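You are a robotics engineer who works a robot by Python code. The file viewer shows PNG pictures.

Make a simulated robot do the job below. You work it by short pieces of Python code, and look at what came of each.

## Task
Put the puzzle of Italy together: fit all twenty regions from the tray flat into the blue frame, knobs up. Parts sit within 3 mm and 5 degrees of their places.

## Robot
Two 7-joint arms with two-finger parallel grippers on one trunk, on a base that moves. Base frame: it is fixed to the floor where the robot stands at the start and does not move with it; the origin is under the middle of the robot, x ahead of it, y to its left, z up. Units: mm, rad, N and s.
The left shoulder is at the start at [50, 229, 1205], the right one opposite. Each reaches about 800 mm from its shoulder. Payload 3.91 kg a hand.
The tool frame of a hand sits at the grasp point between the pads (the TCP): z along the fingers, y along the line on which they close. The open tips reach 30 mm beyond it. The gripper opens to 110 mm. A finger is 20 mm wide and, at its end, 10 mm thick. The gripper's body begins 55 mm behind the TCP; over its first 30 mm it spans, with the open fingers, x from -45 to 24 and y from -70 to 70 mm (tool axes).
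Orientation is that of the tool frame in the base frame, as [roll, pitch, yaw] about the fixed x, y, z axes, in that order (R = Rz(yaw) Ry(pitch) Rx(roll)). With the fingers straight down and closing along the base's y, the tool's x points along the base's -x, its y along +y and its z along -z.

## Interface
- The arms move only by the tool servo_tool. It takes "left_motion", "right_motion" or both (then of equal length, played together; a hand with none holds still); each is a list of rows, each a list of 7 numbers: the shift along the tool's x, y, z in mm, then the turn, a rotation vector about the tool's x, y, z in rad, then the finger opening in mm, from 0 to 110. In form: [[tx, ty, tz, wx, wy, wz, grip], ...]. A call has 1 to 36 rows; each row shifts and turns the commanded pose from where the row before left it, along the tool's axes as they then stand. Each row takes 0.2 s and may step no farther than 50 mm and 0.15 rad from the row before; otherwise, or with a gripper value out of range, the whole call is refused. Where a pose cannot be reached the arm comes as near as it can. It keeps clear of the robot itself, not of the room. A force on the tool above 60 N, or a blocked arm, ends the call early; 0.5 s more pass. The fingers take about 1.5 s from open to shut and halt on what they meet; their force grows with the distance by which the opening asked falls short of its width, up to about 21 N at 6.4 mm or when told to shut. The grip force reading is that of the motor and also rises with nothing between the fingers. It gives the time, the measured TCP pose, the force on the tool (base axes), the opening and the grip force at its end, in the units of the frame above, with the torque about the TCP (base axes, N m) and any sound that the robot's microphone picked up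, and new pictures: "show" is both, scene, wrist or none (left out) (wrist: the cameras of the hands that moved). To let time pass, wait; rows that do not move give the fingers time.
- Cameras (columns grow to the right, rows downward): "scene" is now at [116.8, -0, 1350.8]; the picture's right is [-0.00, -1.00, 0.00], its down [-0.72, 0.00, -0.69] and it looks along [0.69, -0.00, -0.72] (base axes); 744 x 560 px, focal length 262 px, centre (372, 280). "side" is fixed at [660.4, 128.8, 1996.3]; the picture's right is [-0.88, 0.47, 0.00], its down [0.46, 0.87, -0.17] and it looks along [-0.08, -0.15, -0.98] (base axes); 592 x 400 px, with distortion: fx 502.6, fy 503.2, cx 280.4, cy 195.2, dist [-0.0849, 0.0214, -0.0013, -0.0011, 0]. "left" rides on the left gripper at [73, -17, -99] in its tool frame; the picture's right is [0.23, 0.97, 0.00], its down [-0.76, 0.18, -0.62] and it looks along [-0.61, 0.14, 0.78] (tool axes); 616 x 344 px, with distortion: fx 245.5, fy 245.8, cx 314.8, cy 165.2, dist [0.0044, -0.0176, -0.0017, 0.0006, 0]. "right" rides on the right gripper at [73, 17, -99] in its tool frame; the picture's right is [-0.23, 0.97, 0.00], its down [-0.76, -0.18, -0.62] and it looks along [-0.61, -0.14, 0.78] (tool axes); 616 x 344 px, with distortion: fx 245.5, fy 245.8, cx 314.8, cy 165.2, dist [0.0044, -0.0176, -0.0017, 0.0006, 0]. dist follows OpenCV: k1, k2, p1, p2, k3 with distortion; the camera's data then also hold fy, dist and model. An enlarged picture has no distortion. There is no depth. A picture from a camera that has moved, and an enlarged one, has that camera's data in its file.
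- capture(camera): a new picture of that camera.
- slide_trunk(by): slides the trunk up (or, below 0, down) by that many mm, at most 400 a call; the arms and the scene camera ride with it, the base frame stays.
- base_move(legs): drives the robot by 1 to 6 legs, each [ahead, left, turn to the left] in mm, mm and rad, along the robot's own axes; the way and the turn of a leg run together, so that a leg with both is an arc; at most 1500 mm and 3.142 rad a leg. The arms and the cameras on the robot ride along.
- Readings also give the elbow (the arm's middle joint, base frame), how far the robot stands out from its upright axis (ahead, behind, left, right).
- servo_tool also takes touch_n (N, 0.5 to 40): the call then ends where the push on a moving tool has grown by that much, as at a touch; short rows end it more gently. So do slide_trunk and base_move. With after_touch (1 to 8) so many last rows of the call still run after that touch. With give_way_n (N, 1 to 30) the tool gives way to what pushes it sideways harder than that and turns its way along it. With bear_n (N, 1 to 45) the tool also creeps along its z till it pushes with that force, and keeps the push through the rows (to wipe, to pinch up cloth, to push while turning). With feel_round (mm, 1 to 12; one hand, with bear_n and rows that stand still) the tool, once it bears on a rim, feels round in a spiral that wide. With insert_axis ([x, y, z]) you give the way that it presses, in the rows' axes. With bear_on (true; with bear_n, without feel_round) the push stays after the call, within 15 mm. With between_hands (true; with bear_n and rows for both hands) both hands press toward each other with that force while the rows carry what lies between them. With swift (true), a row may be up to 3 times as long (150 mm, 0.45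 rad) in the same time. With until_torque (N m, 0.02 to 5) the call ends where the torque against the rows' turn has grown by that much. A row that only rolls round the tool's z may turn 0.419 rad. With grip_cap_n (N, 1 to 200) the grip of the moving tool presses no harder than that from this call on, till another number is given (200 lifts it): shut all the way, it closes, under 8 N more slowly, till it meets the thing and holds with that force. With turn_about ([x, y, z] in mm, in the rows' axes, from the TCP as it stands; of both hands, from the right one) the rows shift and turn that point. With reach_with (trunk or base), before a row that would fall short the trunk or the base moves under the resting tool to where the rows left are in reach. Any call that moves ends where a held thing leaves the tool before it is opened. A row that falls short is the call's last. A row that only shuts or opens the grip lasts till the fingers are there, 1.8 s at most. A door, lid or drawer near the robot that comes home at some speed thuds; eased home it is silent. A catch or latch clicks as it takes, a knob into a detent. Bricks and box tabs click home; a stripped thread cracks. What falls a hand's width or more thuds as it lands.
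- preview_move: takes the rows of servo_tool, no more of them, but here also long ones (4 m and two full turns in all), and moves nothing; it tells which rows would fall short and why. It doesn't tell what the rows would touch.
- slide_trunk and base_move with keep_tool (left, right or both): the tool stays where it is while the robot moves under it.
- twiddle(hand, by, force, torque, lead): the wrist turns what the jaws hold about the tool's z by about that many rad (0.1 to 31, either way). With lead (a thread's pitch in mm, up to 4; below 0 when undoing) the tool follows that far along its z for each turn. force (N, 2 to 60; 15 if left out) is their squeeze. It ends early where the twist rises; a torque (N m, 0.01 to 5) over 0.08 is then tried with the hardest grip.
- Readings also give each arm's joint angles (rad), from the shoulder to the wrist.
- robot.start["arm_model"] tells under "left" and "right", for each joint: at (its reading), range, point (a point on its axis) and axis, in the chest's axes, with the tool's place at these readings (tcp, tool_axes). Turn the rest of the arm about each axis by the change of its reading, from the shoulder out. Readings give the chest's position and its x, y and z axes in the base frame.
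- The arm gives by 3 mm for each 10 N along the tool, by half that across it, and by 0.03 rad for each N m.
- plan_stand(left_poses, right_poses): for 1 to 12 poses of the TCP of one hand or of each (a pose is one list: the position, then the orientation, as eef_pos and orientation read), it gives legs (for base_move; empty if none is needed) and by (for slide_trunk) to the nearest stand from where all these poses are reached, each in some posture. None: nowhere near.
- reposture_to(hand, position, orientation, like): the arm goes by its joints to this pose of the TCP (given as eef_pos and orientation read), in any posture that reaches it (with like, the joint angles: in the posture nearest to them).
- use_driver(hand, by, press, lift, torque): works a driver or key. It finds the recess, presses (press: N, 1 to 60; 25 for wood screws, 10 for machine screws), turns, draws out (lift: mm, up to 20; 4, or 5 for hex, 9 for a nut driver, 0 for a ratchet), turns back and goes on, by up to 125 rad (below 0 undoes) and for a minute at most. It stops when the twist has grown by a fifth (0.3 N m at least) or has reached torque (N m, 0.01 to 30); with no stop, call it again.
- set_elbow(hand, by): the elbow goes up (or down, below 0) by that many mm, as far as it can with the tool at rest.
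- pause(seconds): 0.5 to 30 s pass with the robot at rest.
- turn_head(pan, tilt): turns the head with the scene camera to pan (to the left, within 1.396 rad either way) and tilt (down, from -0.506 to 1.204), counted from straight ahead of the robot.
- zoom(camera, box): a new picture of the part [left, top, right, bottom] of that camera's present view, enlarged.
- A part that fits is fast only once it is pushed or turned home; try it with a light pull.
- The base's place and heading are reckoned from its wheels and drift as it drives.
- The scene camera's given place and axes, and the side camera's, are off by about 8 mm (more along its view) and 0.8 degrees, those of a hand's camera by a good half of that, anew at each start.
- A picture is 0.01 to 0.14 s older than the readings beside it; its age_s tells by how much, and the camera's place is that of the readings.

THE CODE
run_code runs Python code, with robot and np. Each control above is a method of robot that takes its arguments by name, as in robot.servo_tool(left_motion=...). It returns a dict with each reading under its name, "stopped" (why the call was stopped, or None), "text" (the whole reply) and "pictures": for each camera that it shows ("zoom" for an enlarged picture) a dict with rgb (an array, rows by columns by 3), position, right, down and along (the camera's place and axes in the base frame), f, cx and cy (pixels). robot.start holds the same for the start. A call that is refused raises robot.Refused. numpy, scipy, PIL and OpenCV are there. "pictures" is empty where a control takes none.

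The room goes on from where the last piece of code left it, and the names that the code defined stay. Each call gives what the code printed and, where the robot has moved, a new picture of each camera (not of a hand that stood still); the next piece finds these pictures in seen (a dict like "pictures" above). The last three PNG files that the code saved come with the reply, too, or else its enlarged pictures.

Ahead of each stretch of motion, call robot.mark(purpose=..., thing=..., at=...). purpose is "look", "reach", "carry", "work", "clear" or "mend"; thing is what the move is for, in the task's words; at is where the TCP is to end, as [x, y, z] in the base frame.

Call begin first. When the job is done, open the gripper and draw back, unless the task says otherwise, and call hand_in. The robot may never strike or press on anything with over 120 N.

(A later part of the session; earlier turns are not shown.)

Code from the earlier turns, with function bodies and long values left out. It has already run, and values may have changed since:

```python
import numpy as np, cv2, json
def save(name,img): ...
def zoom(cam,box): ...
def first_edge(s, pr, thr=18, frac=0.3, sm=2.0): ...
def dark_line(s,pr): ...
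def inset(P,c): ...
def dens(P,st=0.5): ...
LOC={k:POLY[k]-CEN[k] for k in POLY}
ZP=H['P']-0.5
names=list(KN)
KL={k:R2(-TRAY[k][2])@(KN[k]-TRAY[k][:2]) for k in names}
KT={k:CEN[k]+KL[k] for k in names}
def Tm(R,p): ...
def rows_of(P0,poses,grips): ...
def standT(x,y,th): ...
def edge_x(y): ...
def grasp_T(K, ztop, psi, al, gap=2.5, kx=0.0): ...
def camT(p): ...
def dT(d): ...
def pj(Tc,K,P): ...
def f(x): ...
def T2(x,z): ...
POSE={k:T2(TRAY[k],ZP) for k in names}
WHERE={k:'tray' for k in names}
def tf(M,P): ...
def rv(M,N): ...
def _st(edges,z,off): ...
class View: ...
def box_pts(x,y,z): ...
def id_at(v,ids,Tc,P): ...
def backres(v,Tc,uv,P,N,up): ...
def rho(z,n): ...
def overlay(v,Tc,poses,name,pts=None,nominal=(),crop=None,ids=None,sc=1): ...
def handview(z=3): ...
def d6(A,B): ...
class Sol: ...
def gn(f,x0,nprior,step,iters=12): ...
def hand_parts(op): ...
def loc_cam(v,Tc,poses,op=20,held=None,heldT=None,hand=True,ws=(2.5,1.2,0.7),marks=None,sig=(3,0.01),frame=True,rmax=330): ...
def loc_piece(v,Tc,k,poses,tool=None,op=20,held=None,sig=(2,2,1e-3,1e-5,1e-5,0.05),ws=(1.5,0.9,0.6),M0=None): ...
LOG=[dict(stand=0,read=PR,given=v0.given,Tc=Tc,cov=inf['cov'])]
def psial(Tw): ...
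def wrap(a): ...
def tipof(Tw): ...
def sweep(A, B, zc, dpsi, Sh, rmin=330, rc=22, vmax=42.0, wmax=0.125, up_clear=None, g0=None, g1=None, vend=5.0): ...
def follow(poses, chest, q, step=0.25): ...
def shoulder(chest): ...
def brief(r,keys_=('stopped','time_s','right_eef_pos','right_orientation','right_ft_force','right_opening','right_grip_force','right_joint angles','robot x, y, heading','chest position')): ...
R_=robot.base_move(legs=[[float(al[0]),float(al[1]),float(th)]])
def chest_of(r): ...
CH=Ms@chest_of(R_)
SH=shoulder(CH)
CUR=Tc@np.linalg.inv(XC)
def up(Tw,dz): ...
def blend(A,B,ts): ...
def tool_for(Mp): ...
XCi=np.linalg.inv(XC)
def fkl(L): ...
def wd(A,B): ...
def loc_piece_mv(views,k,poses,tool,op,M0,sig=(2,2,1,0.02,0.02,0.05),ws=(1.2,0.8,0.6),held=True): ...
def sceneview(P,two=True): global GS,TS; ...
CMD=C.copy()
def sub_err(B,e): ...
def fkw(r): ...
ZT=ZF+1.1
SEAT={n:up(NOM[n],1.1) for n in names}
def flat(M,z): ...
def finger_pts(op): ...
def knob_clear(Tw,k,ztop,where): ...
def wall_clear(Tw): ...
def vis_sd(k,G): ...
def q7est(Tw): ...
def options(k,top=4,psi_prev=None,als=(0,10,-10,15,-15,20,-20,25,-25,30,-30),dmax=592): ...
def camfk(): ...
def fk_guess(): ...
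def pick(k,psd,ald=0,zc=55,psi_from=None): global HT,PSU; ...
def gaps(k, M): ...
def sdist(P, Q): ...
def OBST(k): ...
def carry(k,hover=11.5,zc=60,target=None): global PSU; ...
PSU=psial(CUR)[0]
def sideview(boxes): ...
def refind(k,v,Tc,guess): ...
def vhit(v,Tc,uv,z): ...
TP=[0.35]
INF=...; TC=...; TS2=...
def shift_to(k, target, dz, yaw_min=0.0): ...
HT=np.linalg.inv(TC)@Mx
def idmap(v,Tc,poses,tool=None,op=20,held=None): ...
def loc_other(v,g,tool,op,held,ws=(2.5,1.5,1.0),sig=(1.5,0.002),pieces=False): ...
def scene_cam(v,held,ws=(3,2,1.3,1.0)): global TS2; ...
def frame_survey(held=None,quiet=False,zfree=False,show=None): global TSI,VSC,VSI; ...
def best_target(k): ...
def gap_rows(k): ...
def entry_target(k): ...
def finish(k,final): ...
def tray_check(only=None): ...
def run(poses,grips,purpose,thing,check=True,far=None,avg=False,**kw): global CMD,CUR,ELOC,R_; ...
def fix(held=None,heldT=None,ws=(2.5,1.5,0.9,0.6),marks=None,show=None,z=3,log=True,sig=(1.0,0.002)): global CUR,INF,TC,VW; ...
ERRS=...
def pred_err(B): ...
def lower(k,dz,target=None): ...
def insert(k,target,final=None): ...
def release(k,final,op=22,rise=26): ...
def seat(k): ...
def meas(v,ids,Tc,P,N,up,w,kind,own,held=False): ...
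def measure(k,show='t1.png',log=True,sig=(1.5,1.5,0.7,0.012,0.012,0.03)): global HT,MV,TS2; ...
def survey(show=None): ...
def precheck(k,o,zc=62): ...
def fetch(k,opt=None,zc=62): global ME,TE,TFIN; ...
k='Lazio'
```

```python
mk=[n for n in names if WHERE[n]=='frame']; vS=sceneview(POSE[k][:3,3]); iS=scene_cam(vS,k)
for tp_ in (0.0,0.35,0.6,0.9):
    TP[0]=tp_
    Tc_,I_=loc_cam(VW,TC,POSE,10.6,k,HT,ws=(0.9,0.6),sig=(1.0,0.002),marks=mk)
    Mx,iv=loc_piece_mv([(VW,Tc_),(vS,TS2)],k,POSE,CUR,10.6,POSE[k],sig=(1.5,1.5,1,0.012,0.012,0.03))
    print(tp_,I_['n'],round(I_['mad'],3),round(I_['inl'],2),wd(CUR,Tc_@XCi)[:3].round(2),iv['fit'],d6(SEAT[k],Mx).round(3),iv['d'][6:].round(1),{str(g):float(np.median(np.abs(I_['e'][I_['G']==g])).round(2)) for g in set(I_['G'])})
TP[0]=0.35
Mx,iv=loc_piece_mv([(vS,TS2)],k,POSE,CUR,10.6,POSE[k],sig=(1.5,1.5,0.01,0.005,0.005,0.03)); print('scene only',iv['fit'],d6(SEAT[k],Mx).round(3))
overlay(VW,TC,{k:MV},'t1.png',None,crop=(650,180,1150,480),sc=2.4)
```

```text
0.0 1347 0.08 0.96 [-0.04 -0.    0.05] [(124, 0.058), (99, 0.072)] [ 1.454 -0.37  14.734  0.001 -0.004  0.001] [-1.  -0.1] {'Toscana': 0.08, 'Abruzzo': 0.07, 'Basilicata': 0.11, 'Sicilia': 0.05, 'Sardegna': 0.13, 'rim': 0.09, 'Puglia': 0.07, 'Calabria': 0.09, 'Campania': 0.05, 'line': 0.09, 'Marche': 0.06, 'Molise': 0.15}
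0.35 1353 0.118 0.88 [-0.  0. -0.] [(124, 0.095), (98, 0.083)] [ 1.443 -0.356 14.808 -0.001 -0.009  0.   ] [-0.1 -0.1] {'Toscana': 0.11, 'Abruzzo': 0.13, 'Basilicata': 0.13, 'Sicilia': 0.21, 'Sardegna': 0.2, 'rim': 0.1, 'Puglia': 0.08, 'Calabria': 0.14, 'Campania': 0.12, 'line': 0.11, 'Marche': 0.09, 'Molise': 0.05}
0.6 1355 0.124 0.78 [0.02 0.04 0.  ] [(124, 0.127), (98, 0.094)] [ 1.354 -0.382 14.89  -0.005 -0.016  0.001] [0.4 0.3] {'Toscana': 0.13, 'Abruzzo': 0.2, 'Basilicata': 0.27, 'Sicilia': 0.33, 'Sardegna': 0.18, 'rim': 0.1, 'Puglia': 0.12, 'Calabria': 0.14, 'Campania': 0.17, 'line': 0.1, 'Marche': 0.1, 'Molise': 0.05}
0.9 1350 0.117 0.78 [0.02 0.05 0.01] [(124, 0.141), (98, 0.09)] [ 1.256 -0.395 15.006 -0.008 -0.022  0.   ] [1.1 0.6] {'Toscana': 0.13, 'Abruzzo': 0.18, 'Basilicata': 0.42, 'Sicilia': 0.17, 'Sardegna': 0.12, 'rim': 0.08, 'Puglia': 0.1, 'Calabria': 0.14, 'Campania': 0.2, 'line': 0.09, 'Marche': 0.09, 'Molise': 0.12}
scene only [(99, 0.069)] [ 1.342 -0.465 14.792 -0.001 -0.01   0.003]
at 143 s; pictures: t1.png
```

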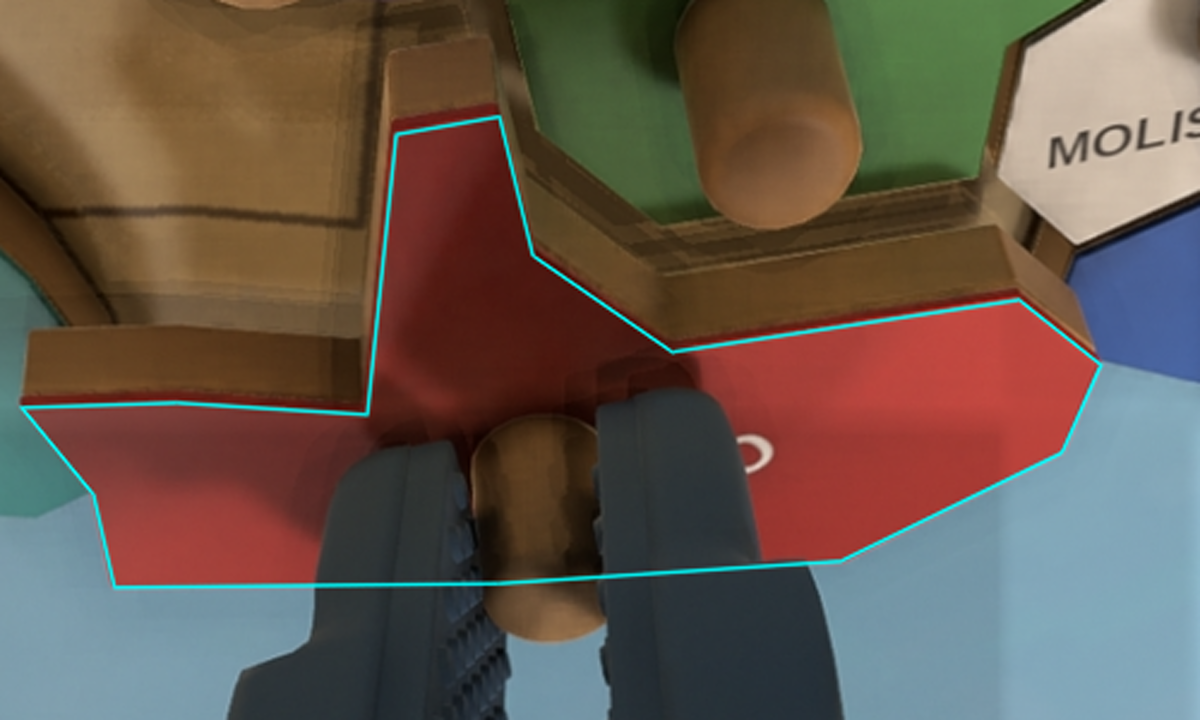

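```python
TP[0]=0.1
if seat(k) and not tray_check():
    k='Umbria'; fetch(k)
```

```text
[carry Lazio] t=144.1 stop=None F=[-0.3, 0.7, -0.2] open=10.6
  fix n 1333 mad 0.089 inl 0.95 off plan [-0.23 -0.22  0.44] sd 0.03 vs guess [ 0.25 -0.35 -0.36]
  Lazio: dx 0.15 dy -0.38 dz 10.73 tilt 0.000 -0.005 deg 0.06 gaps {'rim': 0.79, 'Marche': 1.02, 'Abruzzo': 0.53, 'Campania': 1.24, 'Molise': 0.98, 'Toscana': 1.03} | fit [(124, 0.064), (105, 0.064)] slip [ 0.13 -0.   -0.01] scene 914 0.047
[carry Lazio] t=145.8 stop=None F=[-0.8, 0.1, -0.2] open=10.6
  fix n 1264 mad 0.080 inl 0.91 off plan [ 0.79  0.02 -0.09] sd 0.03 vs guess [ 0.49 -0.71  0.11]
  Lazio: dx 0.89 dy -0.00 dz 0.45 tilt 0.002 0.001 deg 0.08 gaps {'rim': 1.23, 'Marche': 0.56, 'Abruzzo': 0.42, 'Campania': 2.0, 'Molise': 1.19, 'Toscana': 0.26} | fit [(114, 0.051), (105, 0.049)] slip [-0.05  0.06 -0.01] scene 813 0.048
[clear Lazio] t=147.8 stop=None F=[0.1, -1.0, -0.4] open=21.8
  fix n 1328 mad 0.098 inl 0.94 off plan [ 0.01 -0.45 -0.32] sd 0.04 vs guess [ 0.51 -0.36 -0.13]
  tray: moved? [] hidden ['Lombardia']
(np.float64(1.49), -160, 0, {'d': [465.0, 509.0], 'az': [-102.0, -9.0], 'q7': [-0.6, -0.3], 'wall': 132, 'knob': np.float64(11.7), 'vis': np.float64(0.18)}) ('every row is in reach', 24, 25, 92)
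[reach Umbria] t=153.5 stop=None F=[0.8, 0.1, 0.5] open=10.7 q=[ 1.11  2.34 -2.06  1.54 -1.09  0.81 -0.65] elbow z=1287.8
  fix n 0 mad 9.000 inl 0.00 off plan [-1.04  0.4  -0.25] sd 1.0 vs guess [0. 0. 0.]
  in hand n 37 mad 0.041 moved [-0.48  0.19  0.  ] knob in tool [ 1.04  0.3  32.25]
  seated: Marche(0.11,0.09,0.14°) Puglia(0.45,0.61,-0.00°) Sardegna(-0.12,0.47,-0.12°) Abruzzo(0.22,0.32,0.32°) Calabria(0.06,-0.40,-0.17°) Campania(-0.23,-0.02,0.04°) Sicilia(0.49,-0.14,-0.18°) Molise(0.25,-0.13,0.45°) Basilicata(0.04,-0.53,-0.00°) Toscana(0.03,-0.20,-0.07°) Lazio(0.11,-0.61,0.17°) | cams 1234 0.048 1124 0.082
  entry [ 0.107 -0.145  0.004] margin 1.03 final [ 0.031 -0.044  0.001] {'Marche': 1.13, 'Toscana': 1.06, 'Lazio': 0.85}
[carry Umbria] t=158.9 stop=None F=[0.2, -0.6, -0.7] open=10.7 q=[ 1.04  0.73 -1.02  1.31 -1.99  1.64 -0.34] elbow z=1090.7
  fix n 840 mad 0.082 inl 0.92 off plan [ 0.29 -0.05  1.02] sd 0.09 vs guess [-0.03  0.76 -0.64]
  Umbria: dx 0.40 dy -0.26 dz 13.37 tilt -0.013 -0.005 deg 0.26 gaps {'Marche': 0.74, 'Toscana': 1.05, 'Lazio': 1.32} | fit [(37, 0.031), (42, 0.073)] slip [ 0.01 -0.03 -0.17] scene 859 0.049
at 159 s; pictures: scene, right, side, t1.png
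```

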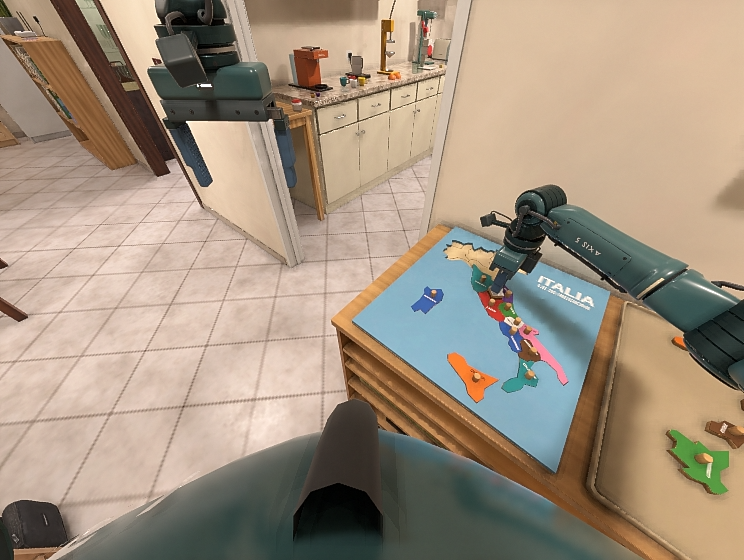

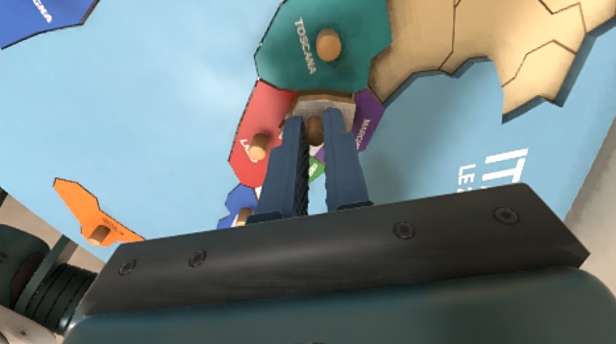

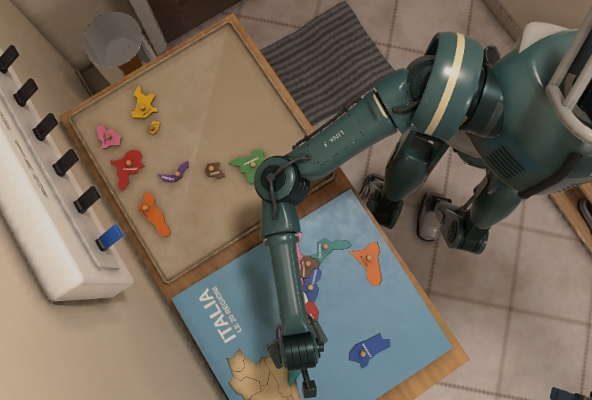

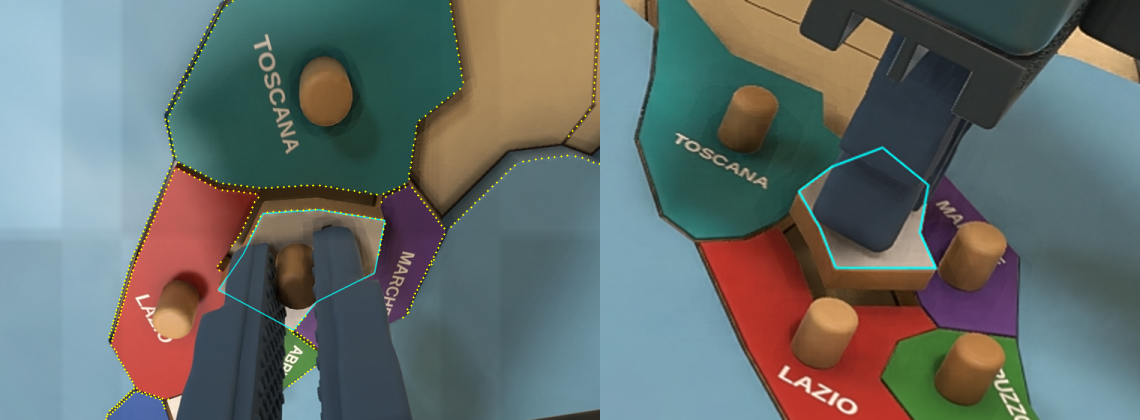

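```python
seat(k); tray_check()
CH_A,SH_A=CH.copy(),SH.copy()
north=[n for n in names if WHERE[n]=='tray']
def try_stand(x,y,th):
    global CH,SH
    CH=standT(x,y,np.radians(th))@Tm(np.eye(3),[0,0,1205]); SH=shoulder(CH); out={}
    for n in north:
        o=options(n,1,psi_prev=np.radians(-90)); out[n]=(float(o[0][0]),o[0][1],o[0][2],o[0][3]['d'],o[0][3]['wall']) if o else None
    sh=SH.copy(); CH,SH=CH_A.copy(),SH_A.copy(); print((x,y,th),sh[:2].round()); 
    for n in out: print('    ',n,out[n])
for st in ((82,86,44.6),(88,86,70),(92,50,72),(88,110,65)): try_stand(*st)
```

```text
[carry Umbria] t=160.7 stop=None F=[-0.4, 0.0, -0.1] open=10.7
  fix n 745 mad 0.082 inl 0.92 off plan [-0.24 -0.15  0.64] sd 0.1 vs guess [-0.01 -0.48 -1.72]
  Umbria: dx -0.27 dy -0.23 dz 1.34 tilt -0.011 -0.006 deg 0.28 gaps {'Marche': 1.08, 'Toscana': 1.26, 'Lazio': 0.8} | fit [(37, 0.043), (36, 0.06)] slip [-0.06 -0.05  0.15] scene 793 0.051
[clear Umbria] t=162.4 stop=None F=[-0.1, -1.2, 0.7] open=21.6
  fix n 995 mad 0.079 inl 0.94 off plan [-0.08  0.36 -0.3 ] sd 0.09 vs guess [-0.16  0.3  -1.42]
  tray: moved? [] hidden []
(82, 86, 44.6) [278. -42.]
     Emilia (2.97, -20, 20, [524.0, 561.0], 30)
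     Piemonte None
     Trentino (5.0, -40, 30, [568.0, 591.0], 28)
     Liguria (2.57, -70, -20, [558.0, 561.0], 46)
     Aosta None
     Veneto (1.94, -80, 15, [559.0, 566.0], 52)
     Friuli (2.69, -110, 20, [444.0, 566.0], 25)
     Lombardia (2.43, -90, -30, [394.0, 567.0], 35)
(88, 86, 70) [320.  55.]
     Emilia (3.14, -20, 20, [512.0, 471.0], 30)
     Piemonte (3.72, -160, -30, [571.0, 568.0], 38)
     Trentino (5.17, -50, 30, [585.0, 518.0], 18)
     Liguria (1.27, -130, 0, [510.0, 538.0], 29)
     Aosta None
     Veneto (2.63, -80, 20, [570.0, 467.0], 61)
     Friuli (2.59, -100, 20, [417.0, 480.0], 30)
     Lombardia (2.62, -150, -10, [335.0, 561.0], 17)
(92, 50, 72) [325.  27.]
     Emilia (3.05, -20, 20, [498.0, 483.0], 30)
     Piemonte (3.58, -150, -30, [567.0, 568.0], 32)
     Trentino (4.12, -50, 30, [566.0, 530.0], 18)
     Liguria (1.24, -130, 0, [493.0, 551.0], 29)
     Aosta None
     Veneto (2.38, -80, 15, [561.0, 491.0], 52)
     Friuli (2.55, -100, 20, [403.0, 487.0], 30)
     Lombardia (2.76, -150, -10, [314.0, 573.0], 17)
(88, 110, 65) [317.  59.]
     Emilia (3.23, -170, -30, [507.0, 421.0], 25)
     Piemonte (3.72, -170, -25, [570.0, 581.0], 34)
     Trentino (5.31, -50, 30, [590.0, 518.0], 18)
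     Liguria (1.24, -130, 0, [515.0, 538.0], 29)
     Aosta None
     Veneto (2.64, -80, 25, [563.0, 456.0], 70)
     Friuli (2.61, -100, 20, [422.0, 482.0], 30)
     Lombardia (2.41, -150, -10, [340.0, 562.0], 17)
at 162 s; pictures: scene, right, side, t1.png
```

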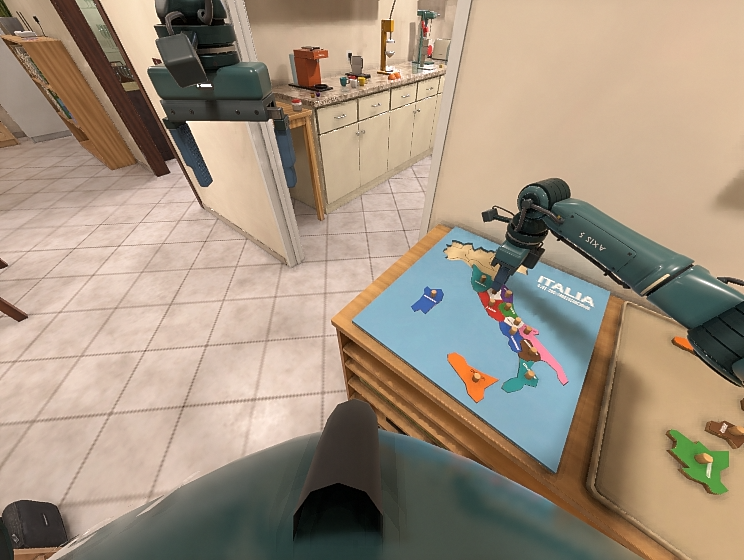

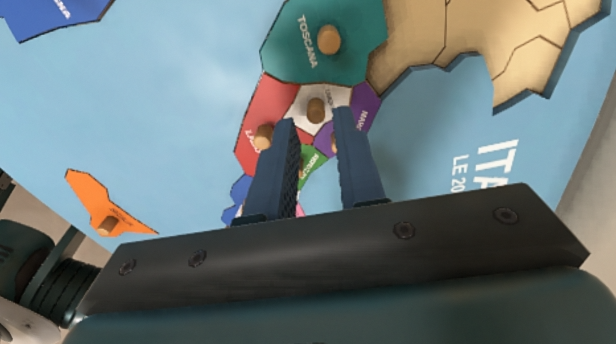

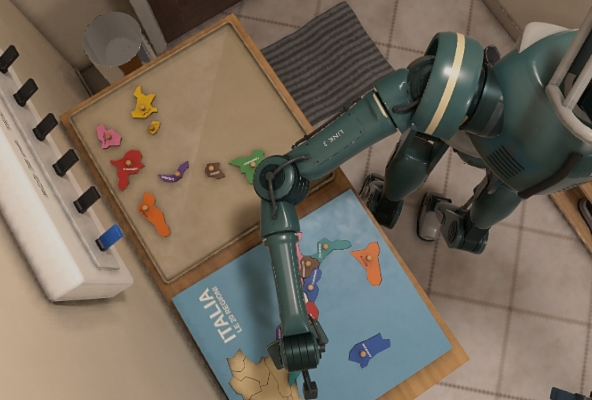

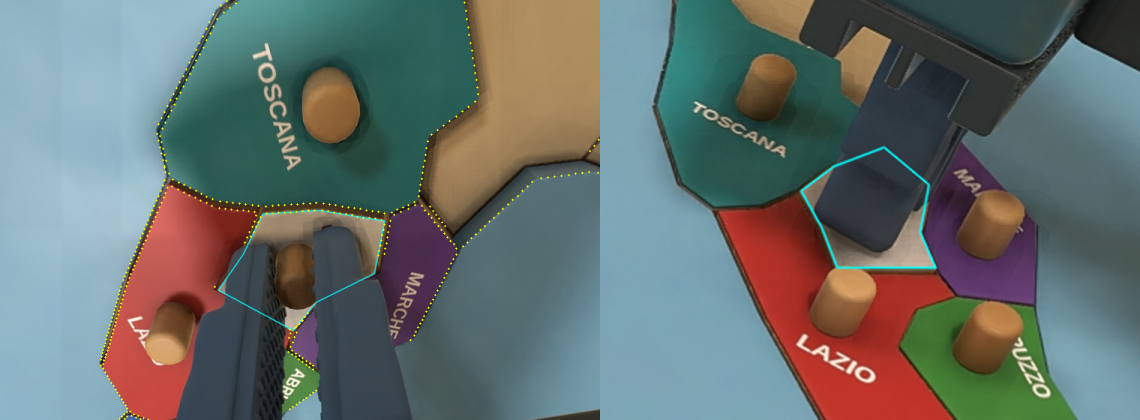

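```python
k='Emilia'; print(*options(k,6,psi_prev=PSU),sep='\n'); fetch(k,zc=58)
```

```text
(np.float64(2.97), -20, 20, {'d': [525.0, 561.0], 'az': [-55.0, -3.0], 'q7': [-2.4, -1.3], 'wall': 30, 'knob': np.float64(29.7), 'vis': np.float64(0.09)})
(np.float64(3.02), -20, 15, {'d': [541.0, 563.0], 'az': [-56.0, -5.0], 'q7': [-2.4, -1.3], 'wall': 23, 'knob': np.float64(30.4), 'vis': np.float64(0.09)})
(np.float64(3.2), -20, 25, {'d': [510.0, 559.0], 'az': [-55.0, -1.0], 'q7': [-2.3, -1.2], 'wall': 37, 'knob': np.float64(29.2), 'vis': np.float64(0.09)})
(np.float64(3.24), -170, -30, {'d': [504.0, 510.0], 'az': [-61.0, -2.0], 'q7': [0.2, 1.5], 'wall': 25, 'knob': np.float64(32.9), 'vis': np.float64(0.1)})
(np.float64(3.28), -180, -30, {'d': [497.0, 525.0], 'az': [-59.0, -1.0], 'q7': [0.4, 1.7], 'wall': 28, 'knob': np.float64(33.8), 'vis': np.float64(0.1)})
(np.float64(3.37), -10, 25, {'d': [509.0, 544.0], 'az': [-57.0, -2.0], 'q7': [-2.5, -1.4], 'wall': 46, 'knob': np.float64(32.0), 'vis': np.float64(0.08)})
(np.float64(2.97), -20, 20, {'d': [525.0, 561.0], 'az': [-55.0, -3.0], 'q7': [-2.4, -1.3], 'wall': 30, 'knob': np.float64(29.7), 'vis': np.float64(0.09)}) ('every row is in reach', 18, 19, 30)
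[reach Emilia] t=167.0 stop=None F=[0.6, 0.8, 0.1] open=10.8 q=[ 0.75  1.51 -1.14  1.21 -1.78  0.96 -2.19] elbow z=1182.5
  fix n 390 mad 0.099 inl 0.84 off plan [-0.82 -0.05  0.31] sd 0.15 vs guess [-0.49 -1.13 -0.98]
  in hand n 139 mad 0.075 moved [ 0.15  -0.678 -0.008] knob in tool [ 2.49 -0.1  35.37]
  seated: Marche(0.10,0.13,0.19°) Puglia(0.45,0.61,-0.01°) Sardegna(-0.12,0.47,-0.11°) Abruzzo(0.22,0.32,0.32°) Calabria(0.06,-0.41,-0.19°) Campania(-0.23,-0.02,0.05°) Sicilia(0.49,-0.14,-0.17°) Molise(0.25,-0.13,0.45°) Basilicata(0.03,-0.54,0.01°) Toscana(0.04,-0.19,-0.09°) Umbria(-0.29,-0.48,-0.06°) Lazio(0.09,-0.62,0.14°) | cams 1220 0.048 1117 0.082
  entry [ 0.028  0.252 -0.001] margin 0.79 final [-0.025  0.122 -0.001] {'rim': 0.73, 'Marche': 1.1, 'Toscana': 0.89}
[carry Emilia] t=171.1 stop=None F=[0.4, 0.5, -0.5] open=10.6 q=[ 1.18  0.5  -1.17  0.99 -2.31  1.64 -1.3 ] elbow z=1106.2
  fix n 927 mad 0.062 inl 0.93 off plan [-0.53 -0.26 -0.08] sd 0.05 vs guess [-0.08 -0.21 -1.27]
  Emilia: dx -1.04 dy 0.35 dz 14.53 tilt 0.007 -0.005 deg 0.32 gaps {'rim': 0.9, 'Marche': 0.52, 'Toscana': -0.19} | fit [(139, 0.043), (139, 0.103)] slip [-0.47  0.36  0.47] scene 807 0.053
at 171 s; pictures: scene, right, side, t1.png
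```

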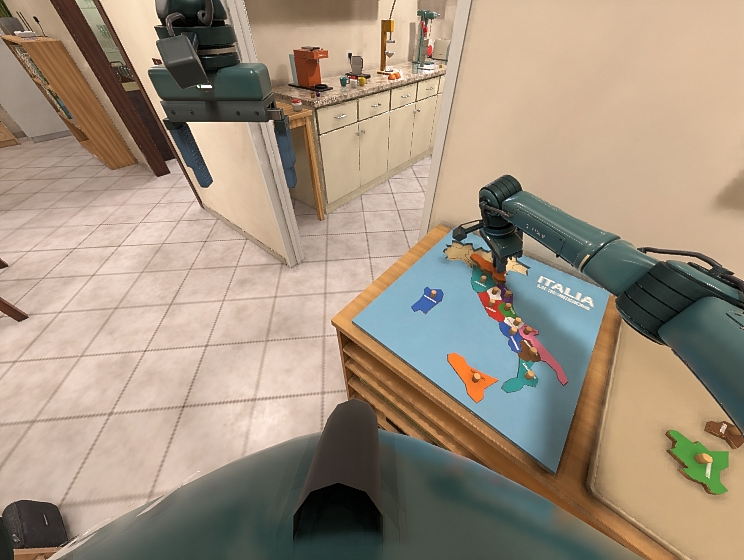

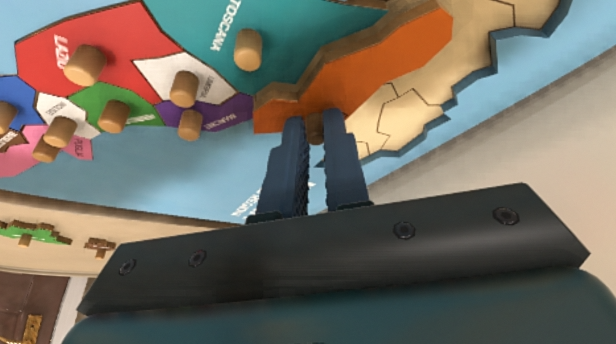

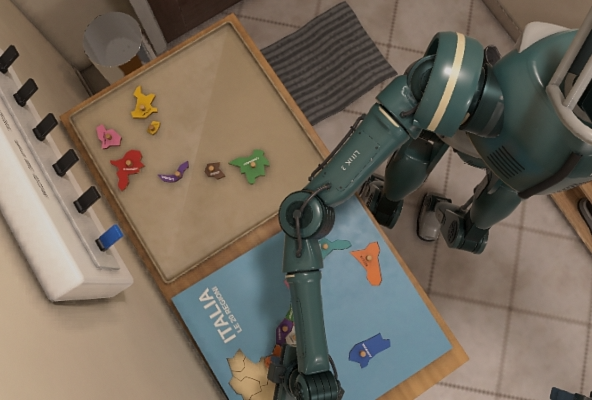

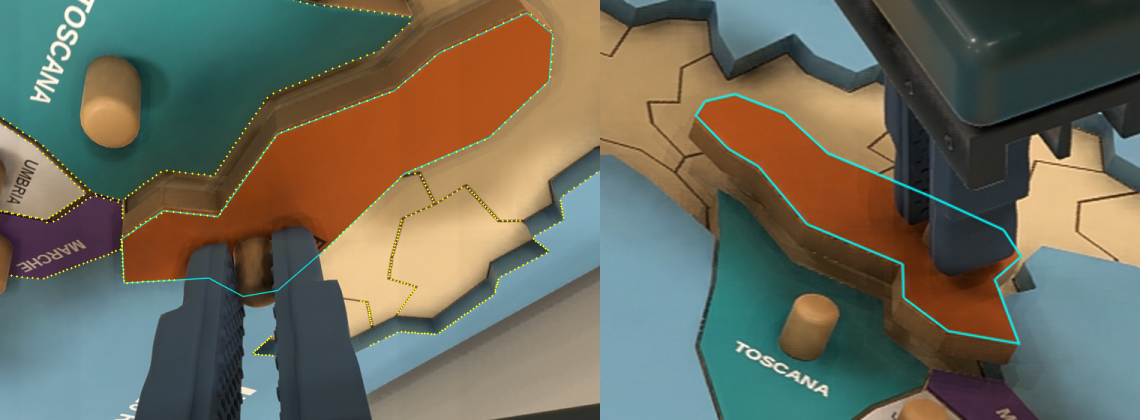

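```python
if seat(k) and not tray_check():
    k='Friuli'; print(*options(k,4,psi_prev=PSU),sep='\n'); fetch(k,zc=58)
```

```text
[carry Emilia] t=172.2 stop=None F=[-0.1, 0.4, 0.0] open=10.6
  fix n 934 mad 0.062 inl 0.94 off plan [ 0.05 -0.12  0.11] sd 0.05 vs guess [-0.5   0.76 -0.78]
  Emilia: dx 0.10 dy 0.08 dz 10.24 tilt -0.000 0.000 deg -0.27 gaps {'rim': 0.63, 'Marche': 1.04, 'Toscana': 0.86} | fit [(139, 0.045), (140, 0.112)] slip [-0.   -0.01 -0.03] scene 773 0.057
[carry Emilia] t=173.5 stop=None F=[0.3, -0.6, -0.1] open=10.6
  fix n 885 mad 0.069 inl 0.92 off plan [-0.05  0.24  0.53] sd 0.05 vs guess [-0.07  0.26 -0.46]
  Emilia: dx 0.06 dy 0.45 dz 1.08 tilt -0.002 0.004 deg -0.35 gaps {'rim': 0.98, 'Marche': 1.15, 'Toscana': 0.46} | fit [(139, 0.039), (140, 0.081)] slip [0.03 0.09 0.03] scene 708 0.053
[clear Emilia] t=175.2 stop=None F=[-0.4, 0.2, 0.0] open=21.7
  fix n 994 mad 0.068 inl 0.94 off plan [ 0.35 -0.16  0.07] sd 0.06 vs guess [-0.24  0.24 -0.31]
  tray: moved? [] hidden []
(np.float64(3.01), -110, 20, {'d': [444.0, 566.0], 'az': [-53.0, -13.0], 'q7': [-0.6, -2.0], 'wall': 25, 'knob': np.float64(49.9), 'vis': np.float64(0.18)})
(np.float64(3.02), -100, 20, {'d': [432.0, 559.0], 'az': [-53.0, -14.0], 'q7': [-0.7, -2.2], 'wall': 30, 'knob': np.float64(49.0), 'vis': np.float64(0.19)})
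(np.float64(3.1), -110, 25, {'d': [450.0, 554.0], 'az': [-51.0, -12.0], 'q7': [-0.5, -2.0], 'wall': 34, 'knob': np.float64(49.9), 'vis': np.float64(0.18)})
(np.float64(3.16), -120, 25, {'d': [464.0, 565.0], 'az': [-51.0, -11.0], 'q7': [-0.4, -1.8], 'wall': 28, 'knob': np.float64(48.5), 'vis': np.float64(0.17)})
(np.float64(3.01), -110, 20, {'d': [444.0, 566.0], 'az': [-53.0, -13.0], 'q7': [-0.6, -2.0], 'wall': 25, 'knob': np.float64(49.9), 'vis': np.float64(0.18)}) ('every row is in reach', 19, 23, 25)
[reach Friuli] t=180.1 stop=None F=[-0.4, -0.6, 1.0] open=10.7 q=[ 0.55  1.69 -1.08  1.64 -1.66  1.35 -0.42] elbow z=1226.3
  fix n 434 mad 0.087 inl 0.94 off plan [ 0.08  0.58 -0.76] sd 0.08 vs guess [-0.18  0.32 -0.24]
  in hand n 42 mad 0.051 moved [-0.698 -0.025  0.004] knob in tool [ 3.39  0.02 33.9 ]
  seated: Marche(0.10,0.12,0.18°) Emilia(0.23,0.51,-0.35°) Puglia(0.44,0.62,-0.01°) Sardegna(-0.16,0.46,-0.11°) Abruzzo(0.22,0.33,0.30°) Calabria(0.07,-0.40,-0.19°) Campania(-0.24,-0.01,0.06°) Sicilia(0.47,-0.14,-0.17°) Molise(0.25,-0.13,0.44°) Basilicata(0.04,-0.53,0.02°) Toscana(0.03,-0.03,0.03°) Umbria(-0.30,-0.47,-0.06°) Lazio(0.08,-0.61,0.15°) | cams 1157 0.05 1037 0.09
  entry [-0.043  0.811  0.003] margin 0.69 final [-0.024  0.109  0.001] {'rim': 0.61}
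[carry Friuli] t=185.1 stop=None F=[-0.5, 0.0, 0.4] open=10.7 q=[ 1.15  0.62 -1.07  0.92 -2.3   1.39 -2.02] elbow z=1106.2
  fix n 259 mad 0.044 inl 0.98 off plan [ 0.35  0.37 -0.77] sd 0.18 vs guess [-0.85  0.73 -0.37]
  Friuli: dx 0.51 dy 1.04 dz 13.05 tilt -0.011 -0.014 deg 0.07 gaps {'rim': 0.22} | fit [(43, 0.045), (44, 0.276)] slip [ 0.21 -0.08 -0.19] scene 947 0.052
at 185 s; pictures: scene, right, side, t1.png
```

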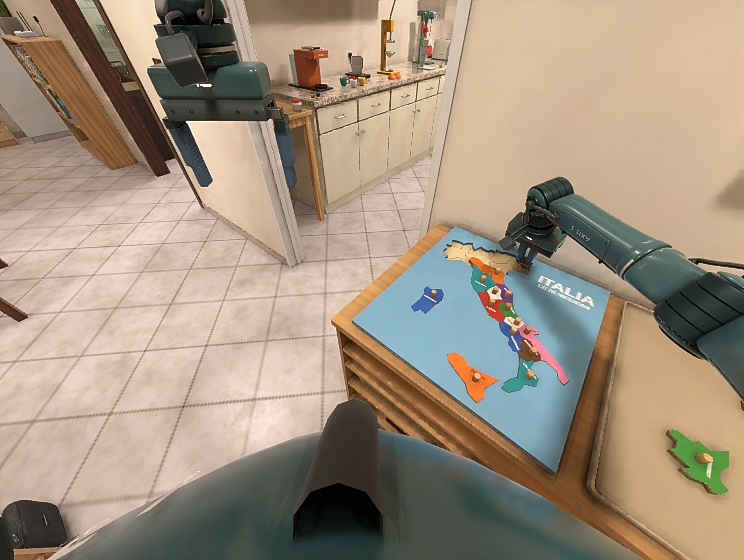

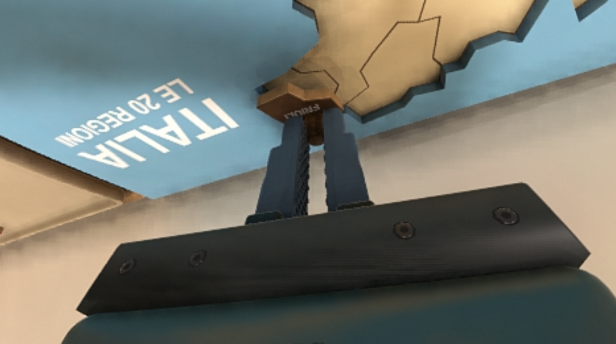

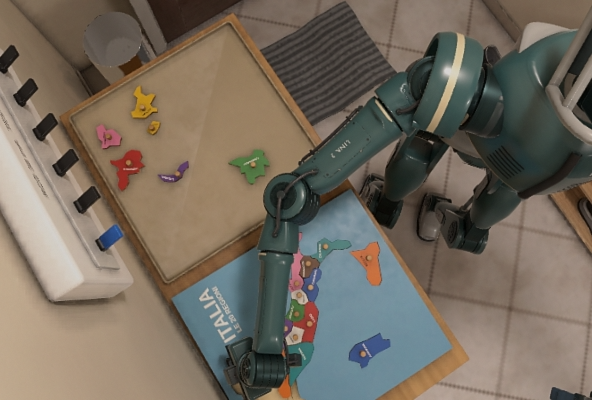

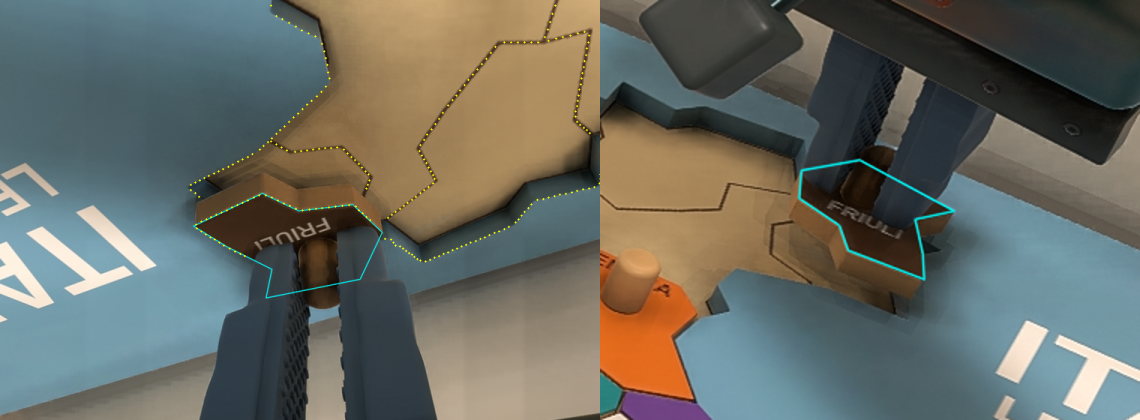

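```python
def closeup(k,M,name='t1.png',gain=2.2,Tc=None):
    c=pj(TC,(245.5,314.8,165.2),M[:3,3]); v=View([zoom('right',[c[0]-51.5,c[1]-34,c[0]+51.5,c[1]+23.5])])
    im=cv2.resize(np.clip(v.im*gain,0,255).astype(np.uint8),None,fx=2.6,fy=2.6,interpolation=cv2.INTER_CUBIC)
    for dz,col in ((0,(0,255,255)),(-1.0,(255,255,0)),(-8.8,(255,0,255))):
        P=tf(M,np.c_[dens(inset(LOC[k],0.62),1.5),np.full(len(dens(inset(LOC[k],0.62),1.5)),dz)])
        for u,w in (v.uv(TC,P)+0.5)*2.6-0.5: cv2.circle(im,(int(round(u)),int(round(w))),1,col,-1)
    save(name,im); return v
vz=closeup(k,MV)
```

```text
at 185 s; pictures: t1.png
```

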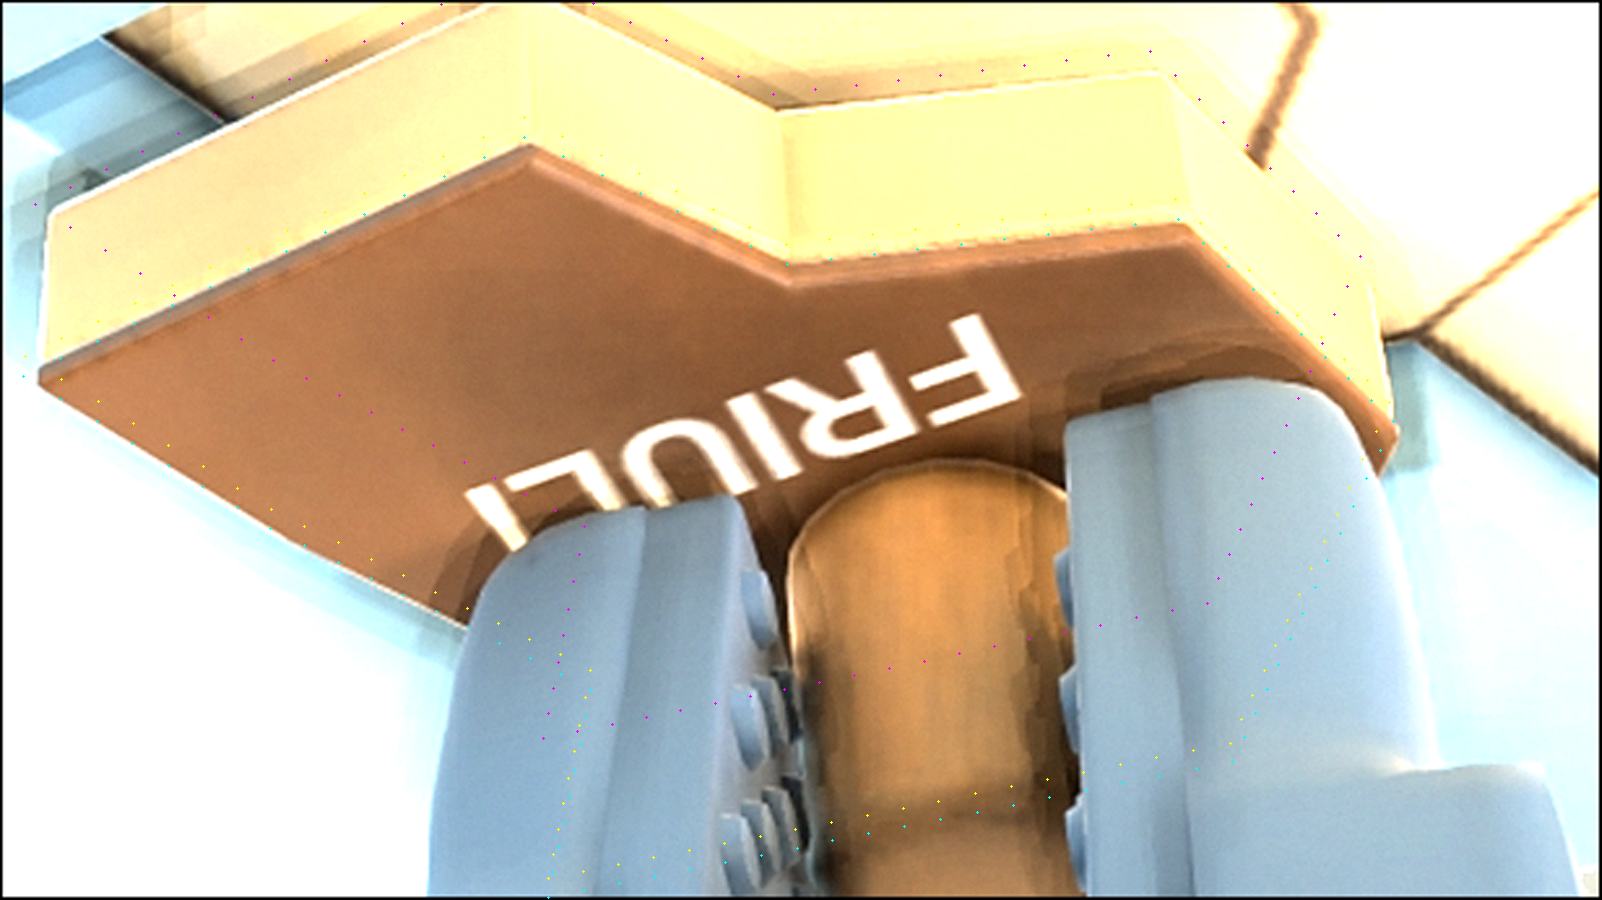

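```python
PT=[1.0]
def meas(v,ids,Tc,P,N,up,w,kind,own,held=False):
    pin=id_at(v,ids,Tc,P-N*min(w,1.0)); pin2=id_at(v,ids,Tc,P-N*w); pout=id_at(v,ids,Tc,P+N*w); p0=id_at(v,ids,Tc,P+N*0.1)
    lim=200 if held else 199
    ok=(pin==own)&(pin2==own)&(pout<lim)&(p0<lim); near=Tc[2,3]<1150
    if kind=='line': ok&=(pout==2)
    if kind=='rim': ok&=(id_at(v,ids,Tc,P+N*0.25)<10)
    c=Tc[:3,3]-P; f=(c*N).sum(1)/(c@up); wood=np.zeros(len(P),bool)
    if kind=='piece':
        n=names[own-10]; walls=WHERE[n]=='tray' or (held and P[:,2].mean()>ZT+5)
        if Tc[2,3]<1500:
            if walls: wood=f>(0.25 if near else 0.4); ok&=~wood|(id_at(v,ids,Tc,P+N*(f*PT[0]+w+0.3)[:,None])<200)
            elif near or held: ok&=f<0.35
    i=np.where(ok)[0]
    if len(i)==0: return i,np.zeros((0,2))
    Pi,Ni,wd_=P[i],N[i],wood[i]; ds=max(0.04,w/30); ex=0.25 if near else 0; s=np.arange(-w-ex,w+ex+1e-9,ds); Tn=np.cross(up,Ni); a=np.linspace(-0.5,0.5,5); sg=np.where(wd_,-1.,1.)
    if kind=='piece': Pi=Pi+(np.clip(f[i],0,None)*np.where(wd_,PT[0],0.4 if near else 0))[:,None]*Ni
    pr=v.at(Tc,Pi[:,None,None]+s[None,:,None,None]*(Ni*sg[:,None])[:,None,None]+a[None,None,:,None]*Tn[:,None,None]).mean(2)
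    if kind=='line': d=dark_line(s,pr)
    else:
        d=first_edge(s,pr,thr=14,frac=0.7 if kind=='rim' else 0.55,sm=max(1.5,0.13/ds)) if near else first_edge(s,pr,thr=14)
        if kind=='rim': d[~(pr[:,0,2]>pr[:,0,0]-2)]=np.nan
        d=d*sg; d[wd_&(w+ex>7*f[i])]=np.nan
    m=np.isfinite(d); i=i[m]
    return i,v.uv(Tc,P[i]+d[m,None]*N[i])
vS=sceneview(POSE[k][:3,3]); iS=scene_cam(vS,k)
for pt in (0.6,0.8,1.0,1.2):
    PT[0]=pt
    for nm,vv in (('hand',[(VW,TC)]),('both',[(VW,TC),(vS,TS2)])):
        Mx,iv=loc_piece_mv(vv,k,POSE,CUR,10.7,POSE[k],sig=(3,3,1,0.012,0.012,0.03),ws=(1.8,1.2,0.8,0.6)); print(pt,nm,iv['fit'],d6(SEAT[k],Mx).round(3),iv['d'][6:].round(1),iv['sd'][:3].round(2),tf(np.linalg.inv(CUR)@Mx,KL[k]).round(2))
PT[0]=1.0
Mx,iv=loc_piece_mv([(VW,TC),(vS,TS2)],k,POSE,CUR,10.7,POSE[k],sig=(3,3,1,0.012,0.012,0.03),ws=(1.8,1.2,0.8,0.6))
def closeup(k,M,name='t1.png',gain=1.3):
    c=pj(TC,(245.5,314.8,165.2),M[:3,3]); v=View([zoom('right',[c[0]-51.5,c[1]-37,c[0]+51.5,c[1]+20.5])])
    im=cv2.resize(np.clip(v.im*gain,0,255).astype(np.uint8),None,fx=2.2,fy=2.2,interpolation=cv2.INTER_CUBIC); Q=dens(inset(LOC[k],0.62),1.5)
    for dz,col in ((0,(0,255,255)),(-1.0,(0,0,255)),(-9,(255,0,255))):
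        for u,w in (v.uv(TC,tf(M,np.c_[Q,np.full(len(Q),dz)]))+0.5)*2.2-0.5: cv2.circle(im,(int(round(u)),int(round(w))),2,col,-1)
    save(name,im); return v
vz=closeup(k,Mx)
```

```text
0.6 hand [(42, 0.034)] [ 0.704  1.088 13.2   -0.009 -0.009 -0.002] [0.] [0.51 0.22 0.53] [ 3.01  0.01 34.08]
0.6 both [(42, 0.035), (45, 0.276)] [ 0.982  0.969 12.908 -0.01  -0.011 -0.003] [-0.2  0.1] [0.33 0.14 0.3 ] [ 2.84 -0.08 34.45]
0.8 hand [(42, 0.033)] [ 0.911  1.063 13.13  -0.007 -0.008 -0.001] [0.2] [0.51 0.22 0.54] [ 2.84  0.01 34.21]
0.8 both [(42, 0.032), (45, 0.223)] [ 1.009  1.024 13.021 -0.007 -0.008 -0.002] [0.1 0.4] [0.34 0.13 0.3 ] [ 2.78 -0.03 34.35]
1.0 hand [(42, 0.037)] [ 1.137  1.037 13.047 -0.004 -0.008 -0.001] [0.4] [0.51 0.22 0.54] [ 2.65  0.   34.36]
1.0 both [(42, 0.024), (45, 0.193)] [ 1.085  1.062 13.09  -0.004 -0.007 -0.002] [0.4 0.6] [0.34 0.13 0.3 ] [ 2.69  0.02 34.31]
1.2 hand [(42, 0.03)] [ 1.362  1.015 12.975 -0.003 -0.008 -0.002] [0.5] [0.52 0.22 0.54] [ 2.46  0.   34.5 ]
1.2 both [(42, 0.023), (45, 0.191)] [ 1.187  1.088 13.135 -0.002 -0.006 -0.002] [0.6 0.9] [0.35 0.13 0.31] [ 2.58  0.06 34.29]
at 185 s; pictures: t1.png
```

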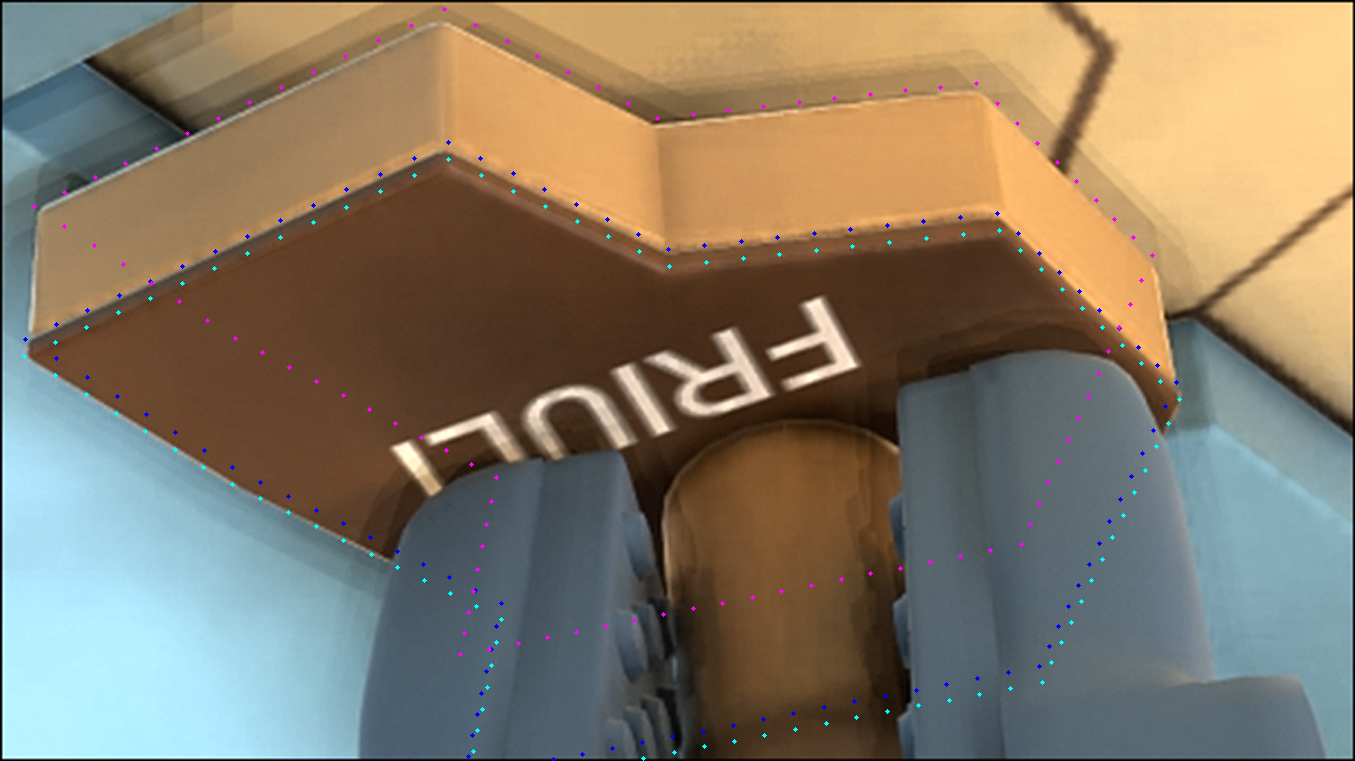

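```python
MV=Mx; POSE[k]=MV; HT=np.linalg.inv(TC)@MV; print(gaps(k,MV))
measure.__defaults__=('t1.png',True,(1.5,1.5,0.35,0.01,0.01,0.03))
seat(k); tray_check()
```

```text
{'rim': -0.37}
[carry Friuli] t=185.8 stop=None F=[0.1, -0.3, -0.8] open=10.7
  fix n 258 mad 0.044 inl 1.00 off plan [ 0.34 -0.12  0.42] sd 0.17 vs guess [ 0.37 -0.44  0.1 ]
  Friuli: dx 0.31 dy 0.71 dz 9.58 tilt -0.001 -0.004 deg 0.38 gaps {'rim': 0.29} | fit [(42, 0.021), (44, 0.252)] slip [-0.01  0.01 -0.02] scene 929 0.052
[carry Friuli] t=187.3 stop=None F=[0.5, 0.1, 0.0] open=10.7
  fix n 249 mad 0.049 inl 0.92 off plan [-0.37  0.06  0.44] sd 0.17 vs guess [-0.01  0.19  1.  ]
  Friuli: dx -0.52 dy 0.26 dz 1.07 tilt -0.004 -0.004 deg -0.11 gaps {'rim': 0.1} | fit [(11, 0.019), (14, 0.212)] slip [-0.11  0.11  0.06] scene 873 0.055
[clear Friuli] t=189.3 stop=None F=[-0.6, 0.5, -0.1] open=21.9
  fix n 233 mad 0.045 inl 0.98 off plan [ 0.61  0.42 -0.08] sd 0.21 vs guess [-0.06 -0.5  -0.36]
  tray: moved? [] hidden []
at 189 s; pictures: scene, right, side, t1.png
```

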